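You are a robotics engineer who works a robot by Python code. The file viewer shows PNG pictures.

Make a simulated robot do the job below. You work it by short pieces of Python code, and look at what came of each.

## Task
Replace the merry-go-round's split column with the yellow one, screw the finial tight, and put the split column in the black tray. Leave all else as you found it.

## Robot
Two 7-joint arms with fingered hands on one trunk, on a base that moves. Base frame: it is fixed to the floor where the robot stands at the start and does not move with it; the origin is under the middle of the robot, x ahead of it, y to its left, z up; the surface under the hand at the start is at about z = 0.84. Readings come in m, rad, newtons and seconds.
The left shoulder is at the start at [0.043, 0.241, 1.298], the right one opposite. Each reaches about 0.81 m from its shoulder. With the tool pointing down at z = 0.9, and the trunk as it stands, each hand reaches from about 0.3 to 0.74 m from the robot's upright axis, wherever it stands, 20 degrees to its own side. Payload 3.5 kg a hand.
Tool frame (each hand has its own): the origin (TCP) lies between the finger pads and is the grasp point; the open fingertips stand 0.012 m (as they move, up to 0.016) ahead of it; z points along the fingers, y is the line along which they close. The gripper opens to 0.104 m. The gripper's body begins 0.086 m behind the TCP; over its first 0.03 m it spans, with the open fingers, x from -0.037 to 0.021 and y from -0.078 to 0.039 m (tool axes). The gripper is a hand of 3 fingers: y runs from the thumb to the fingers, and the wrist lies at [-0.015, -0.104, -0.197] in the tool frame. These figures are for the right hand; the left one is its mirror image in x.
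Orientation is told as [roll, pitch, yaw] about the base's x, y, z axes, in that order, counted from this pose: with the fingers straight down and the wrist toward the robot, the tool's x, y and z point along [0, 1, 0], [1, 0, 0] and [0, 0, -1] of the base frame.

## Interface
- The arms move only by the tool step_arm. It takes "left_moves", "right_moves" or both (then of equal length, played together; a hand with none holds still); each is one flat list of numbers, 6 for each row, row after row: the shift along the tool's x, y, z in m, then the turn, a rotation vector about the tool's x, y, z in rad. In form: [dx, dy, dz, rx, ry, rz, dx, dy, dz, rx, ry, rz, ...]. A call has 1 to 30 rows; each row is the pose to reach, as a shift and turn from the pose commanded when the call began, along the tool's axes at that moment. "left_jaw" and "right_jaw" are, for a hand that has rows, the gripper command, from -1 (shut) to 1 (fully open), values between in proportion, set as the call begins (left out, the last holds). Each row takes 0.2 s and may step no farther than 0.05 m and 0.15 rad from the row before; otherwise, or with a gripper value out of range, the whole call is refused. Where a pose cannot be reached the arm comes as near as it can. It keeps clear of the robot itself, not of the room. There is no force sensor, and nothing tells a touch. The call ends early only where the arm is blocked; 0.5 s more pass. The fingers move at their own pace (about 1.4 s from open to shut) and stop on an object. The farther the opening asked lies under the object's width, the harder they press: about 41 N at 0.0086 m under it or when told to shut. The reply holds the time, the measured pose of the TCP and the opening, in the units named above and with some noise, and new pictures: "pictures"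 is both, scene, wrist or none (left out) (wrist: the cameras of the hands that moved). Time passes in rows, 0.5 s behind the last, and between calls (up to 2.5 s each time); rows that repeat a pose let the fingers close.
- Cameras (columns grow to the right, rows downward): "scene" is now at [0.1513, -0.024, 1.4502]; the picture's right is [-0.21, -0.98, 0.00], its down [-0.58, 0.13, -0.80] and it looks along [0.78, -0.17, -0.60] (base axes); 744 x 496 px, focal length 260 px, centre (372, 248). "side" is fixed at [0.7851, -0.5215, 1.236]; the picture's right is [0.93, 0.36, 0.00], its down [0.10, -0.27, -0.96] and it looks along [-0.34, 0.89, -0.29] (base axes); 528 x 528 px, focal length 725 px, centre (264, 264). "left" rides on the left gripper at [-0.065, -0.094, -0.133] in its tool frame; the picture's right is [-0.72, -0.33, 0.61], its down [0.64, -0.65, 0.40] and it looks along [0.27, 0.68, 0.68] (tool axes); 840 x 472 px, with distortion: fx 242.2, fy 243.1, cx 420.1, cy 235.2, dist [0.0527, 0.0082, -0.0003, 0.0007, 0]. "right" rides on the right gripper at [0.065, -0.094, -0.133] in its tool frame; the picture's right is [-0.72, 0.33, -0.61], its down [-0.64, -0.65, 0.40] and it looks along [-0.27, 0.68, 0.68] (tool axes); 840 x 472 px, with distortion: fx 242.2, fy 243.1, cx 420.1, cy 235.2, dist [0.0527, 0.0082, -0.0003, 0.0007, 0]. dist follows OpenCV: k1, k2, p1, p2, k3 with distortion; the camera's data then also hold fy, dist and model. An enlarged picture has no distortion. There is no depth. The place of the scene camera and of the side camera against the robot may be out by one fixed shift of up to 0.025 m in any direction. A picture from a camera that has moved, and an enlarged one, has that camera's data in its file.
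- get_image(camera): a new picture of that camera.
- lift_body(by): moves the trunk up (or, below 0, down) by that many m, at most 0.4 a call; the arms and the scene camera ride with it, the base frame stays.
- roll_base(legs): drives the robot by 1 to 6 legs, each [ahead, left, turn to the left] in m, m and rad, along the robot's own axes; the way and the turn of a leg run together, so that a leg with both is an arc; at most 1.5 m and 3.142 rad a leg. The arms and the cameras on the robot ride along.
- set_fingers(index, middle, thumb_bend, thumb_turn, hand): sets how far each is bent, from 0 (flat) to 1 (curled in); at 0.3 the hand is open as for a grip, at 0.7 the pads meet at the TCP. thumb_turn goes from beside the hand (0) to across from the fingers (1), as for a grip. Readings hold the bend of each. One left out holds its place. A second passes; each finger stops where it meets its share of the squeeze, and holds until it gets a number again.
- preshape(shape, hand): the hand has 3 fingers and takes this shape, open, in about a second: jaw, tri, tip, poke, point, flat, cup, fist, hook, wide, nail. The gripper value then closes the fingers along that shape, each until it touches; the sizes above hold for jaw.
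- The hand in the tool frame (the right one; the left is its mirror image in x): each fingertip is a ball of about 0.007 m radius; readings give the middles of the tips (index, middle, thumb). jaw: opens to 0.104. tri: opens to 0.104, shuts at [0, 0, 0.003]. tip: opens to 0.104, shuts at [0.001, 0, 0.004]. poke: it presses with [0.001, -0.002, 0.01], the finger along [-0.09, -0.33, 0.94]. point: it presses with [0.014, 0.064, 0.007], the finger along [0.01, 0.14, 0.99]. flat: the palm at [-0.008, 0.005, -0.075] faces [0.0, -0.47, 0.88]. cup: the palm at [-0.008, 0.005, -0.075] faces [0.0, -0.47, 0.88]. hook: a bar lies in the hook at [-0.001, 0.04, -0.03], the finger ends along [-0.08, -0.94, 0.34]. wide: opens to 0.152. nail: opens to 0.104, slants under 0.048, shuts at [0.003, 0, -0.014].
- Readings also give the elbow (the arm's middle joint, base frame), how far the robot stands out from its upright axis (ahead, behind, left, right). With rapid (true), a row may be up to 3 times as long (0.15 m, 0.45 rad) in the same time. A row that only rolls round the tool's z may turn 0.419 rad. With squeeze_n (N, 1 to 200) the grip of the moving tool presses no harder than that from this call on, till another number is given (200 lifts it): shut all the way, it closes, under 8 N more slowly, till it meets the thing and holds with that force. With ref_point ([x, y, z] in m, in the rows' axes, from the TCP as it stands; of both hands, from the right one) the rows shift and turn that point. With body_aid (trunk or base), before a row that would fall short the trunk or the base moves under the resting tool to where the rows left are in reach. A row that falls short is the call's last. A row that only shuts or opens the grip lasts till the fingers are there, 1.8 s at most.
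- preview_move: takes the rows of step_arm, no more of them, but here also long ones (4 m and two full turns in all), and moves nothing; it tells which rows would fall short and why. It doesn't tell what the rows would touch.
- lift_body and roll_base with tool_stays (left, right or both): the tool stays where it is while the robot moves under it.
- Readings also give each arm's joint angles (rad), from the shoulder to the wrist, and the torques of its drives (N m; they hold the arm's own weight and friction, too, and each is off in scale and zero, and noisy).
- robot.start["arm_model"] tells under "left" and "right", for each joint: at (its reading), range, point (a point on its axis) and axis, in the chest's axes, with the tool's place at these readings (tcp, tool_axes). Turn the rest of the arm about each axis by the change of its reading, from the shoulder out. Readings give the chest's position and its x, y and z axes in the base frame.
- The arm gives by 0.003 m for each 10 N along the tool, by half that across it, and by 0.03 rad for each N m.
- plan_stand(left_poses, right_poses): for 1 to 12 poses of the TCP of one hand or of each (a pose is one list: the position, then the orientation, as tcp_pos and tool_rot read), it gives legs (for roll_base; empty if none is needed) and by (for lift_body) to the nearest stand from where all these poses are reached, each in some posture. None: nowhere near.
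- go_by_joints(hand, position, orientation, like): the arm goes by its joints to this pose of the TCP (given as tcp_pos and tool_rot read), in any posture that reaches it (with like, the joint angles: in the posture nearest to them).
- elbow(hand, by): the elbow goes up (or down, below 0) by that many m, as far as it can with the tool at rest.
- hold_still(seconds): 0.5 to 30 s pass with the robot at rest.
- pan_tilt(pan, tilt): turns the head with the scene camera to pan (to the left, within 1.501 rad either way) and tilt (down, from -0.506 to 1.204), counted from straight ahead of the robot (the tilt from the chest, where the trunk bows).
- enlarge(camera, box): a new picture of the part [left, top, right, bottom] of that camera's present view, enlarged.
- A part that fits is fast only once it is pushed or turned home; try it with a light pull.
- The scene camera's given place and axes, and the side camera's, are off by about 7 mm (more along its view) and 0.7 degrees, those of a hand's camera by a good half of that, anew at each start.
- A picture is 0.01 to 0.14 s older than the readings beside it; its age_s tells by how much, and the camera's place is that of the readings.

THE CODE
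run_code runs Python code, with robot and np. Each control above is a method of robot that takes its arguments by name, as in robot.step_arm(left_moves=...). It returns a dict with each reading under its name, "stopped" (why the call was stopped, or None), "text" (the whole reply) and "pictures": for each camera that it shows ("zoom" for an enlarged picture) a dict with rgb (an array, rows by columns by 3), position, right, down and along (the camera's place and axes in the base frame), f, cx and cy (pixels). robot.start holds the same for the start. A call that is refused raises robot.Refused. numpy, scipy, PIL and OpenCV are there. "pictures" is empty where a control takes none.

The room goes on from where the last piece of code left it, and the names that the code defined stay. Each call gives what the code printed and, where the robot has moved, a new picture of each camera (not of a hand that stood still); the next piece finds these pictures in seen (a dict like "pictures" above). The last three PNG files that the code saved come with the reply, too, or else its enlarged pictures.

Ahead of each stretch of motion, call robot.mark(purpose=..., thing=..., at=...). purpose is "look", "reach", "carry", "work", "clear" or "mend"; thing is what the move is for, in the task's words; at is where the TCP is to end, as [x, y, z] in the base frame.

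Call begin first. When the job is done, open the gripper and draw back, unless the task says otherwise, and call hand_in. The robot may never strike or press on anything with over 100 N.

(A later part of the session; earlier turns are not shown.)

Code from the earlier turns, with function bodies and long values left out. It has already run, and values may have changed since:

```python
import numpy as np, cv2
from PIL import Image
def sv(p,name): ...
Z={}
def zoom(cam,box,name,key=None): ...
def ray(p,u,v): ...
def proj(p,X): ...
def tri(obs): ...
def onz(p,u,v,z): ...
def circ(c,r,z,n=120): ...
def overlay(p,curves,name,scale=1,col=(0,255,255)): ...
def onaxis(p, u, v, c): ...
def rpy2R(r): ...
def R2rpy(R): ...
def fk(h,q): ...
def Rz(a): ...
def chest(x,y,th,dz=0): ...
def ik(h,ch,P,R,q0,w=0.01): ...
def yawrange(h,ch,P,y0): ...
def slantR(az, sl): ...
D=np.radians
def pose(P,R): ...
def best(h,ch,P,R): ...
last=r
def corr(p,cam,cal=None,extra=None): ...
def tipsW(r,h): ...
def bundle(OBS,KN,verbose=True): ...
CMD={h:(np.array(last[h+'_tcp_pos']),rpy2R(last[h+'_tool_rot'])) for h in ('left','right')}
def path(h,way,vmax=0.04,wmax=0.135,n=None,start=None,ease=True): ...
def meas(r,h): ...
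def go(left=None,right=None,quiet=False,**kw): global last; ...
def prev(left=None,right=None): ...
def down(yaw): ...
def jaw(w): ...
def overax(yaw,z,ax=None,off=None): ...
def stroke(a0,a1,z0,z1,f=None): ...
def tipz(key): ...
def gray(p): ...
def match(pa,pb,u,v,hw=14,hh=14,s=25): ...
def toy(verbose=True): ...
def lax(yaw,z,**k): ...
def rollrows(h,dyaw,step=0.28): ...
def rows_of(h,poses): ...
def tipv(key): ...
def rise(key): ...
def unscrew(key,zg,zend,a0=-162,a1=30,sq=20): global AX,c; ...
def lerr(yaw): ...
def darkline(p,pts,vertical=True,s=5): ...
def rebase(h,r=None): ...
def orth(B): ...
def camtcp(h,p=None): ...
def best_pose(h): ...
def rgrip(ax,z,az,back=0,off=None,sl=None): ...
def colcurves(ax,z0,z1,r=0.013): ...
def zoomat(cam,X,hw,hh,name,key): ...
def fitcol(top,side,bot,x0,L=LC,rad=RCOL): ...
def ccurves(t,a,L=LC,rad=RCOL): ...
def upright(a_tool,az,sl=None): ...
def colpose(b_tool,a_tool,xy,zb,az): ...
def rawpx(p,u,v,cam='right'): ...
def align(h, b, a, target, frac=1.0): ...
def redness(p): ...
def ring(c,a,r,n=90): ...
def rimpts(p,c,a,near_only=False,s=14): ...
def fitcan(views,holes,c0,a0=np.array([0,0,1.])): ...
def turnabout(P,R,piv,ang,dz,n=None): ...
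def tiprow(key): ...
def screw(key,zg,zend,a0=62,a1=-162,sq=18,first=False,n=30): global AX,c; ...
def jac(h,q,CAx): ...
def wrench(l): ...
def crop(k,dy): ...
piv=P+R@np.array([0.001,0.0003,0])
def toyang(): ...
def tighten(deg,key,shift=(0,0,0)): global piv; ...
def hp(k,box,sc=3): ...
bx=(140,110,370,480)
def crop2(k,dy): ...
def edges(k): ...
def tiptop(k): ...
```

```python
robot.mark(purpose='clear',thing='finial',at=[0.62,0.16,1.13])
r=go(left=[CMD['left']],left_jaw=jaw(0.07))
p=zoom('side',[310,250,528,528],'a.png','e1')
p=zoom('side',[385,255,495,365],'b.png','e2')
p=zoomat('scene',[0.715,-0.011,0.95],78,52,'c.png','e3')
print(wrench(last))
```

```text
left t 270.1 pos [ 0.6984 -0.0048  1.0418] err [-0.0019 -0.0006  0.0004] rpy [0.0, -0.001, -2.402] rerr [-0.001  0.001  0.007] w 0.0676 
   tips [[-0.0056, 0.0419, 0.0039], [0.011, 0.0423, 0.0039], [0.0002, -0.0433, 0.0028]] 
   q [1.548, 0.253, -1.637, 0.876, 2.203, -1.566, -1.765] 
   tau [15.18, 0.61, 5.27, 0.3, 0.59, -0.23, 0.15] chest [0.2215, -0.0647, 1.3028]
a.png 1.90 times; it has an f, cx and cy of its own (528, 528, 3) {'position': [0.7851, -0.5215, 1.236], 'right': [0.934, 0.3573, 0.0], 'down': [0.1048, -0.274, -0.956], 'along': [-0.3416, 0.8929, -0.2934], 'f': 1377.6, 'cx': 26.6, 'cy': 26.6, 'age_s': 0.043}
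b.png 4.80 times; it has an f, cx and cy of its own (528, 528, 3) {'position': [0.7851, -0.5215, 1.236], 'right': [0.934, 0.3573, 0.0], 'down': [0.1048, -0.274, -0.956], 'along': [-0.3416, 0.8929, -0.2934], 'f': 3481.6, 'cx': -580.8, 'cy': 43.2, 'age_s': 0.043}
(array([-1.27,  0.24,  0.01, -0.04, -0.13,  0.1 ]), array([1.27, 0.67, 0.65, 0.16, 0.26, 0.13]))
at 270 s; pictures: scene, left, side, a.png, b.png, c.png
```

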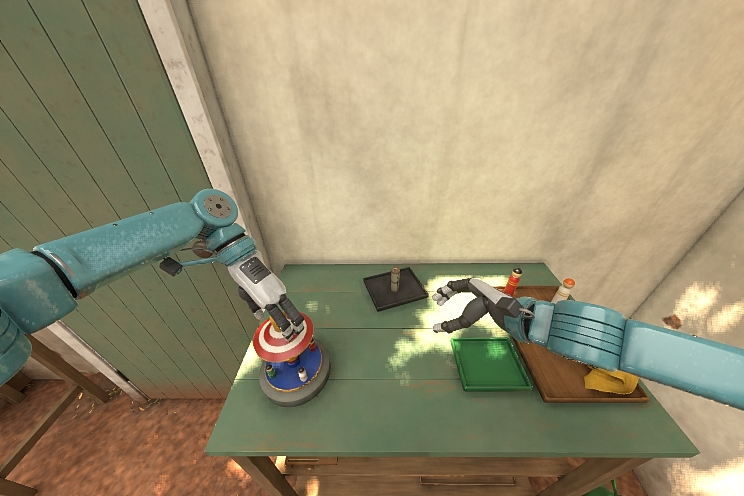

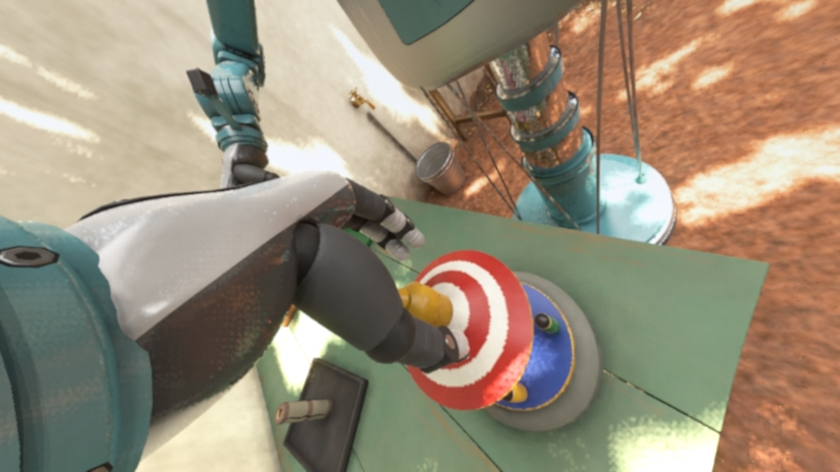

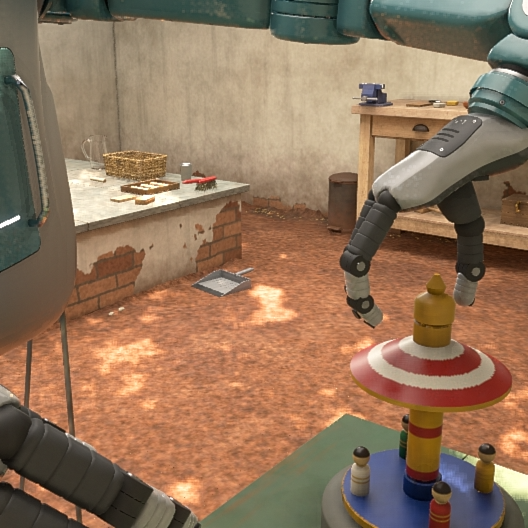

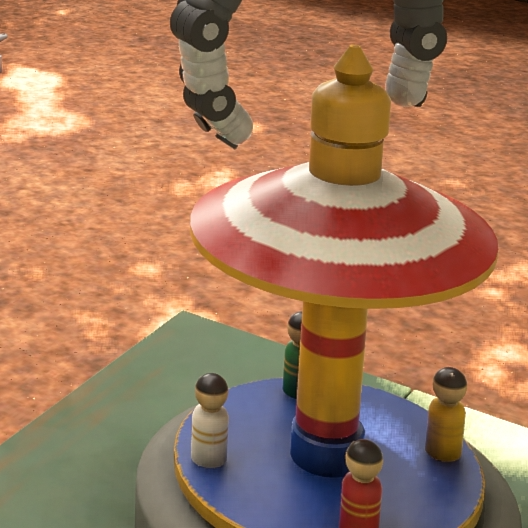

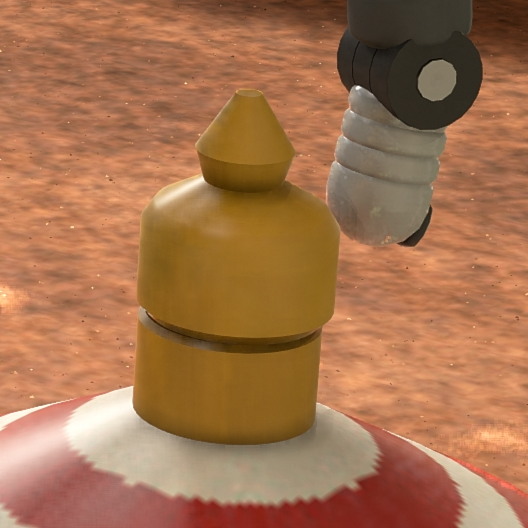

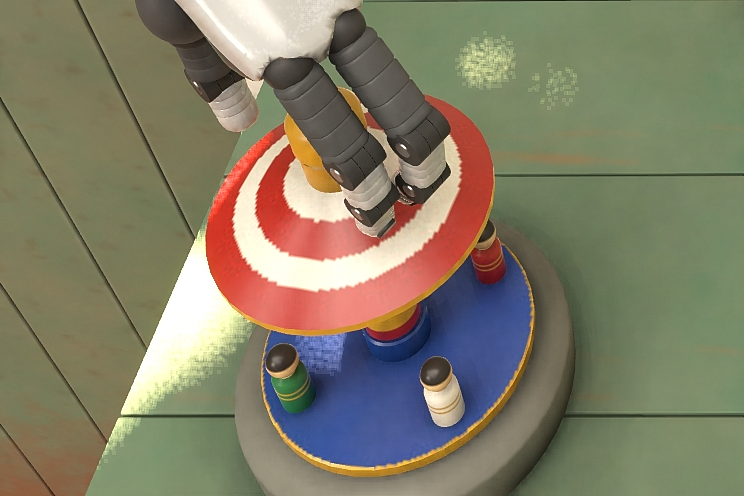

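```python
P,R=CMD['left']
way=[(P+[0,0,0.03],R),(P+[-0.004,0.008,0.065],R),([0.62,0.13,1.13],down(D(-85)))]
pa=path('left',way,vmax=0.034,wmax=0.12);pv=prev(left=pa)
if 'every row' in pv['text']:
    r=go(left=pa,left_jaw=1.0)
    p=zoom('side',[310,250,528,528],'a.png','e4')
    p=zoom('scene',[200,240,680,470],'b.png','e5')
    p=zoom('side',[385,255,495,365],'c.png','e6')
    print(match(Z['e2'],Z['e6'],240,340,70,20))
    print(tri([(corr(Z['e6'],'side'),248,92),(corr(robot.get_image(camera='scene')['pictures']['scene'],'scene'),*proj(corr(robot.get_image(camera='scene')['pictures']['scene'],'scene'),[0.715,-0.011,1.066])[0])])[0])
```

```text
every row is in reach
left fingertips at the last pose, as now bent (base frame): [[0.616, 0.086, 1.127], [0.633, 0.088, 1.127], [0.614, 0.171, 1.128]]
left t 272.7 pos [0.6177 0.1274 1.132 ] err [-0.0023 -0.0026  0.002 ] rpy [0.004, -0.002, -1.482] rerr [-0.002 -0.004  0.002] w 0.1043 
   tips [[-0.006, 0.059, 0.0033], [0.0111, 0.0595, 0.0043], [0.0002, -0.0584, 0.0016]] 
   q [1.829, 1.131, -1.712, 1.944, 2.072, -1.058, -0.73] 
   tau [9.87, -1.45, 6.97, -0.85, 0.51, 0.26, 0.05] chest [0.2215, -0.0648, 1.3026]
a.png 1.90 times; it has an f, cx and cy of its own (528, 528, 3) {'position': [0.7851, -0.5215, 1.236], 'right': [0.934, 0.3573, 0.0], 'down': [0.1048, -0.274, -0.956], 'along': [-0.3416, 0.8929, -0.2934], 'f': 1377.6, 'cx': 26.6, 'cy': 26.6, 'age_s': 0.02}
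b.png 1.55 times; it has an f, cx and cy of its own (496, 744, 3) {'position': [0.3474, -0.0963, 1.4526], 'right': [-0.2639, -0.9646, 0.0], 'down': [-0.5757, 0.1575, -0.8023], 'along': [0.7739, -0.2117, -0.5969], 'f': 403.1, 'cx': 266.6, 'cy': 111.6, 'age_s': 0.033}
c.png 4.80 times; it has an f, cx and cy of its own (528, 528, 3) {'position': [0.7851, -0.5215, 1.236], 'right': [0.934, 0.3573, 0.0], 'down': [0.1048, -0.274, -0.956], 'along': [-0.3416, 0.8929, -0.2934], 'f': 3481.6, 'cx': -580.8, 'cy': 43.2, 'age_s': 0.02}
(np.float64(240.4774577319622), np.float64(339.8887454196811), np.float32(0.93580693))
[ 0.71490583 -0.01098339  1.06650769]
at 273 s; pictures: scene, left, side, a.png, b.png, c.png
```

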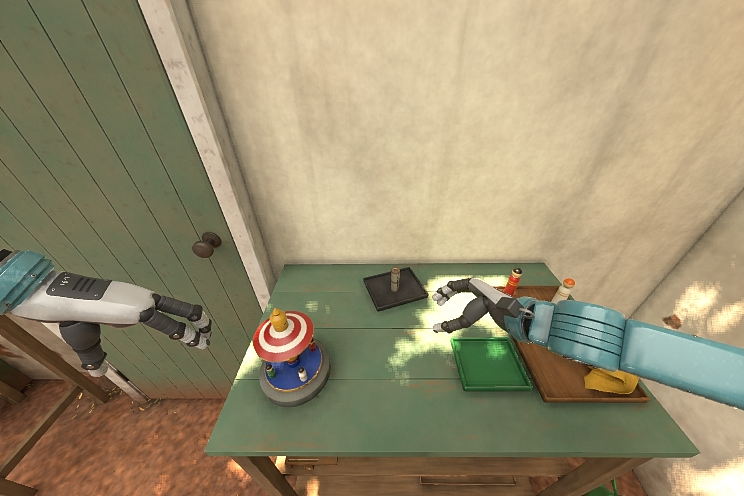

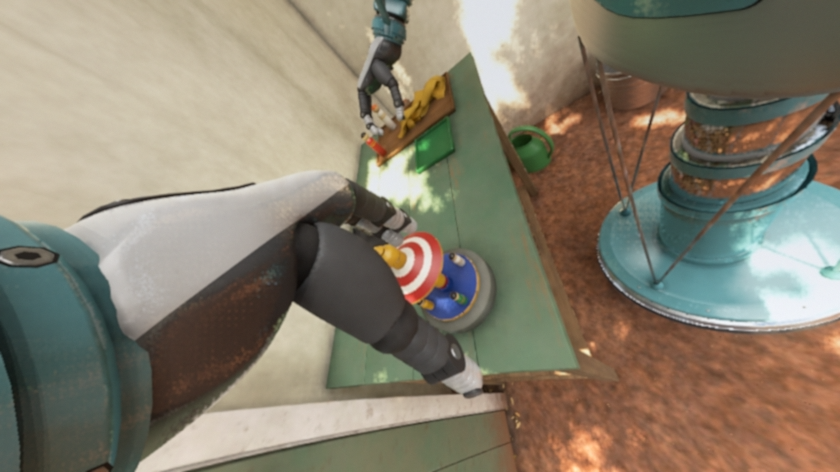

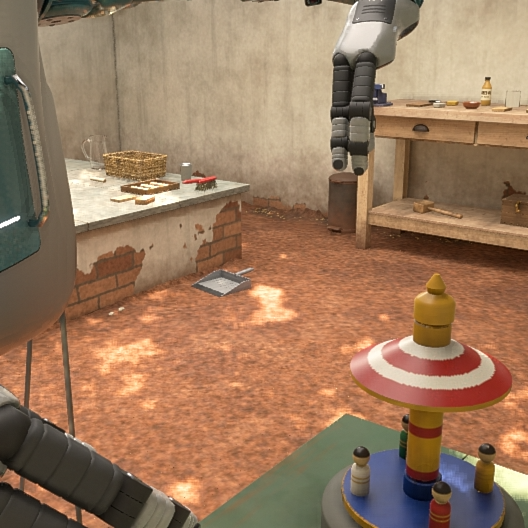

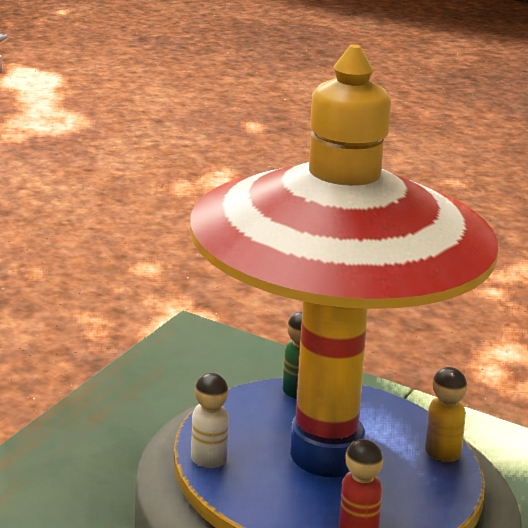

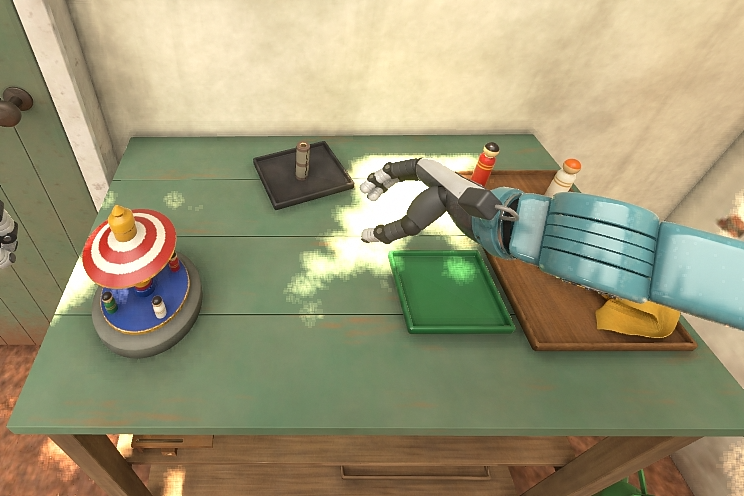

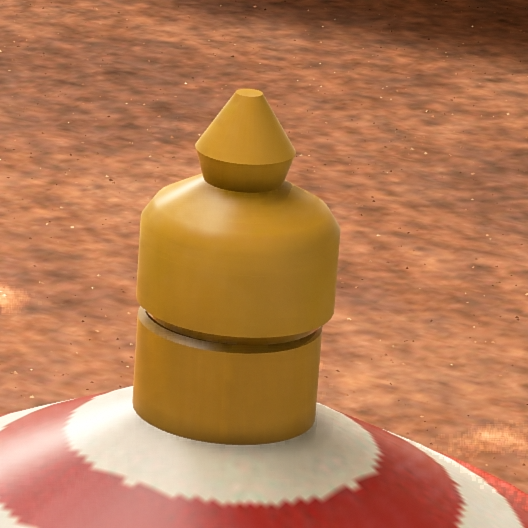

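Request:
hand_in()

```text
Handed in.
```

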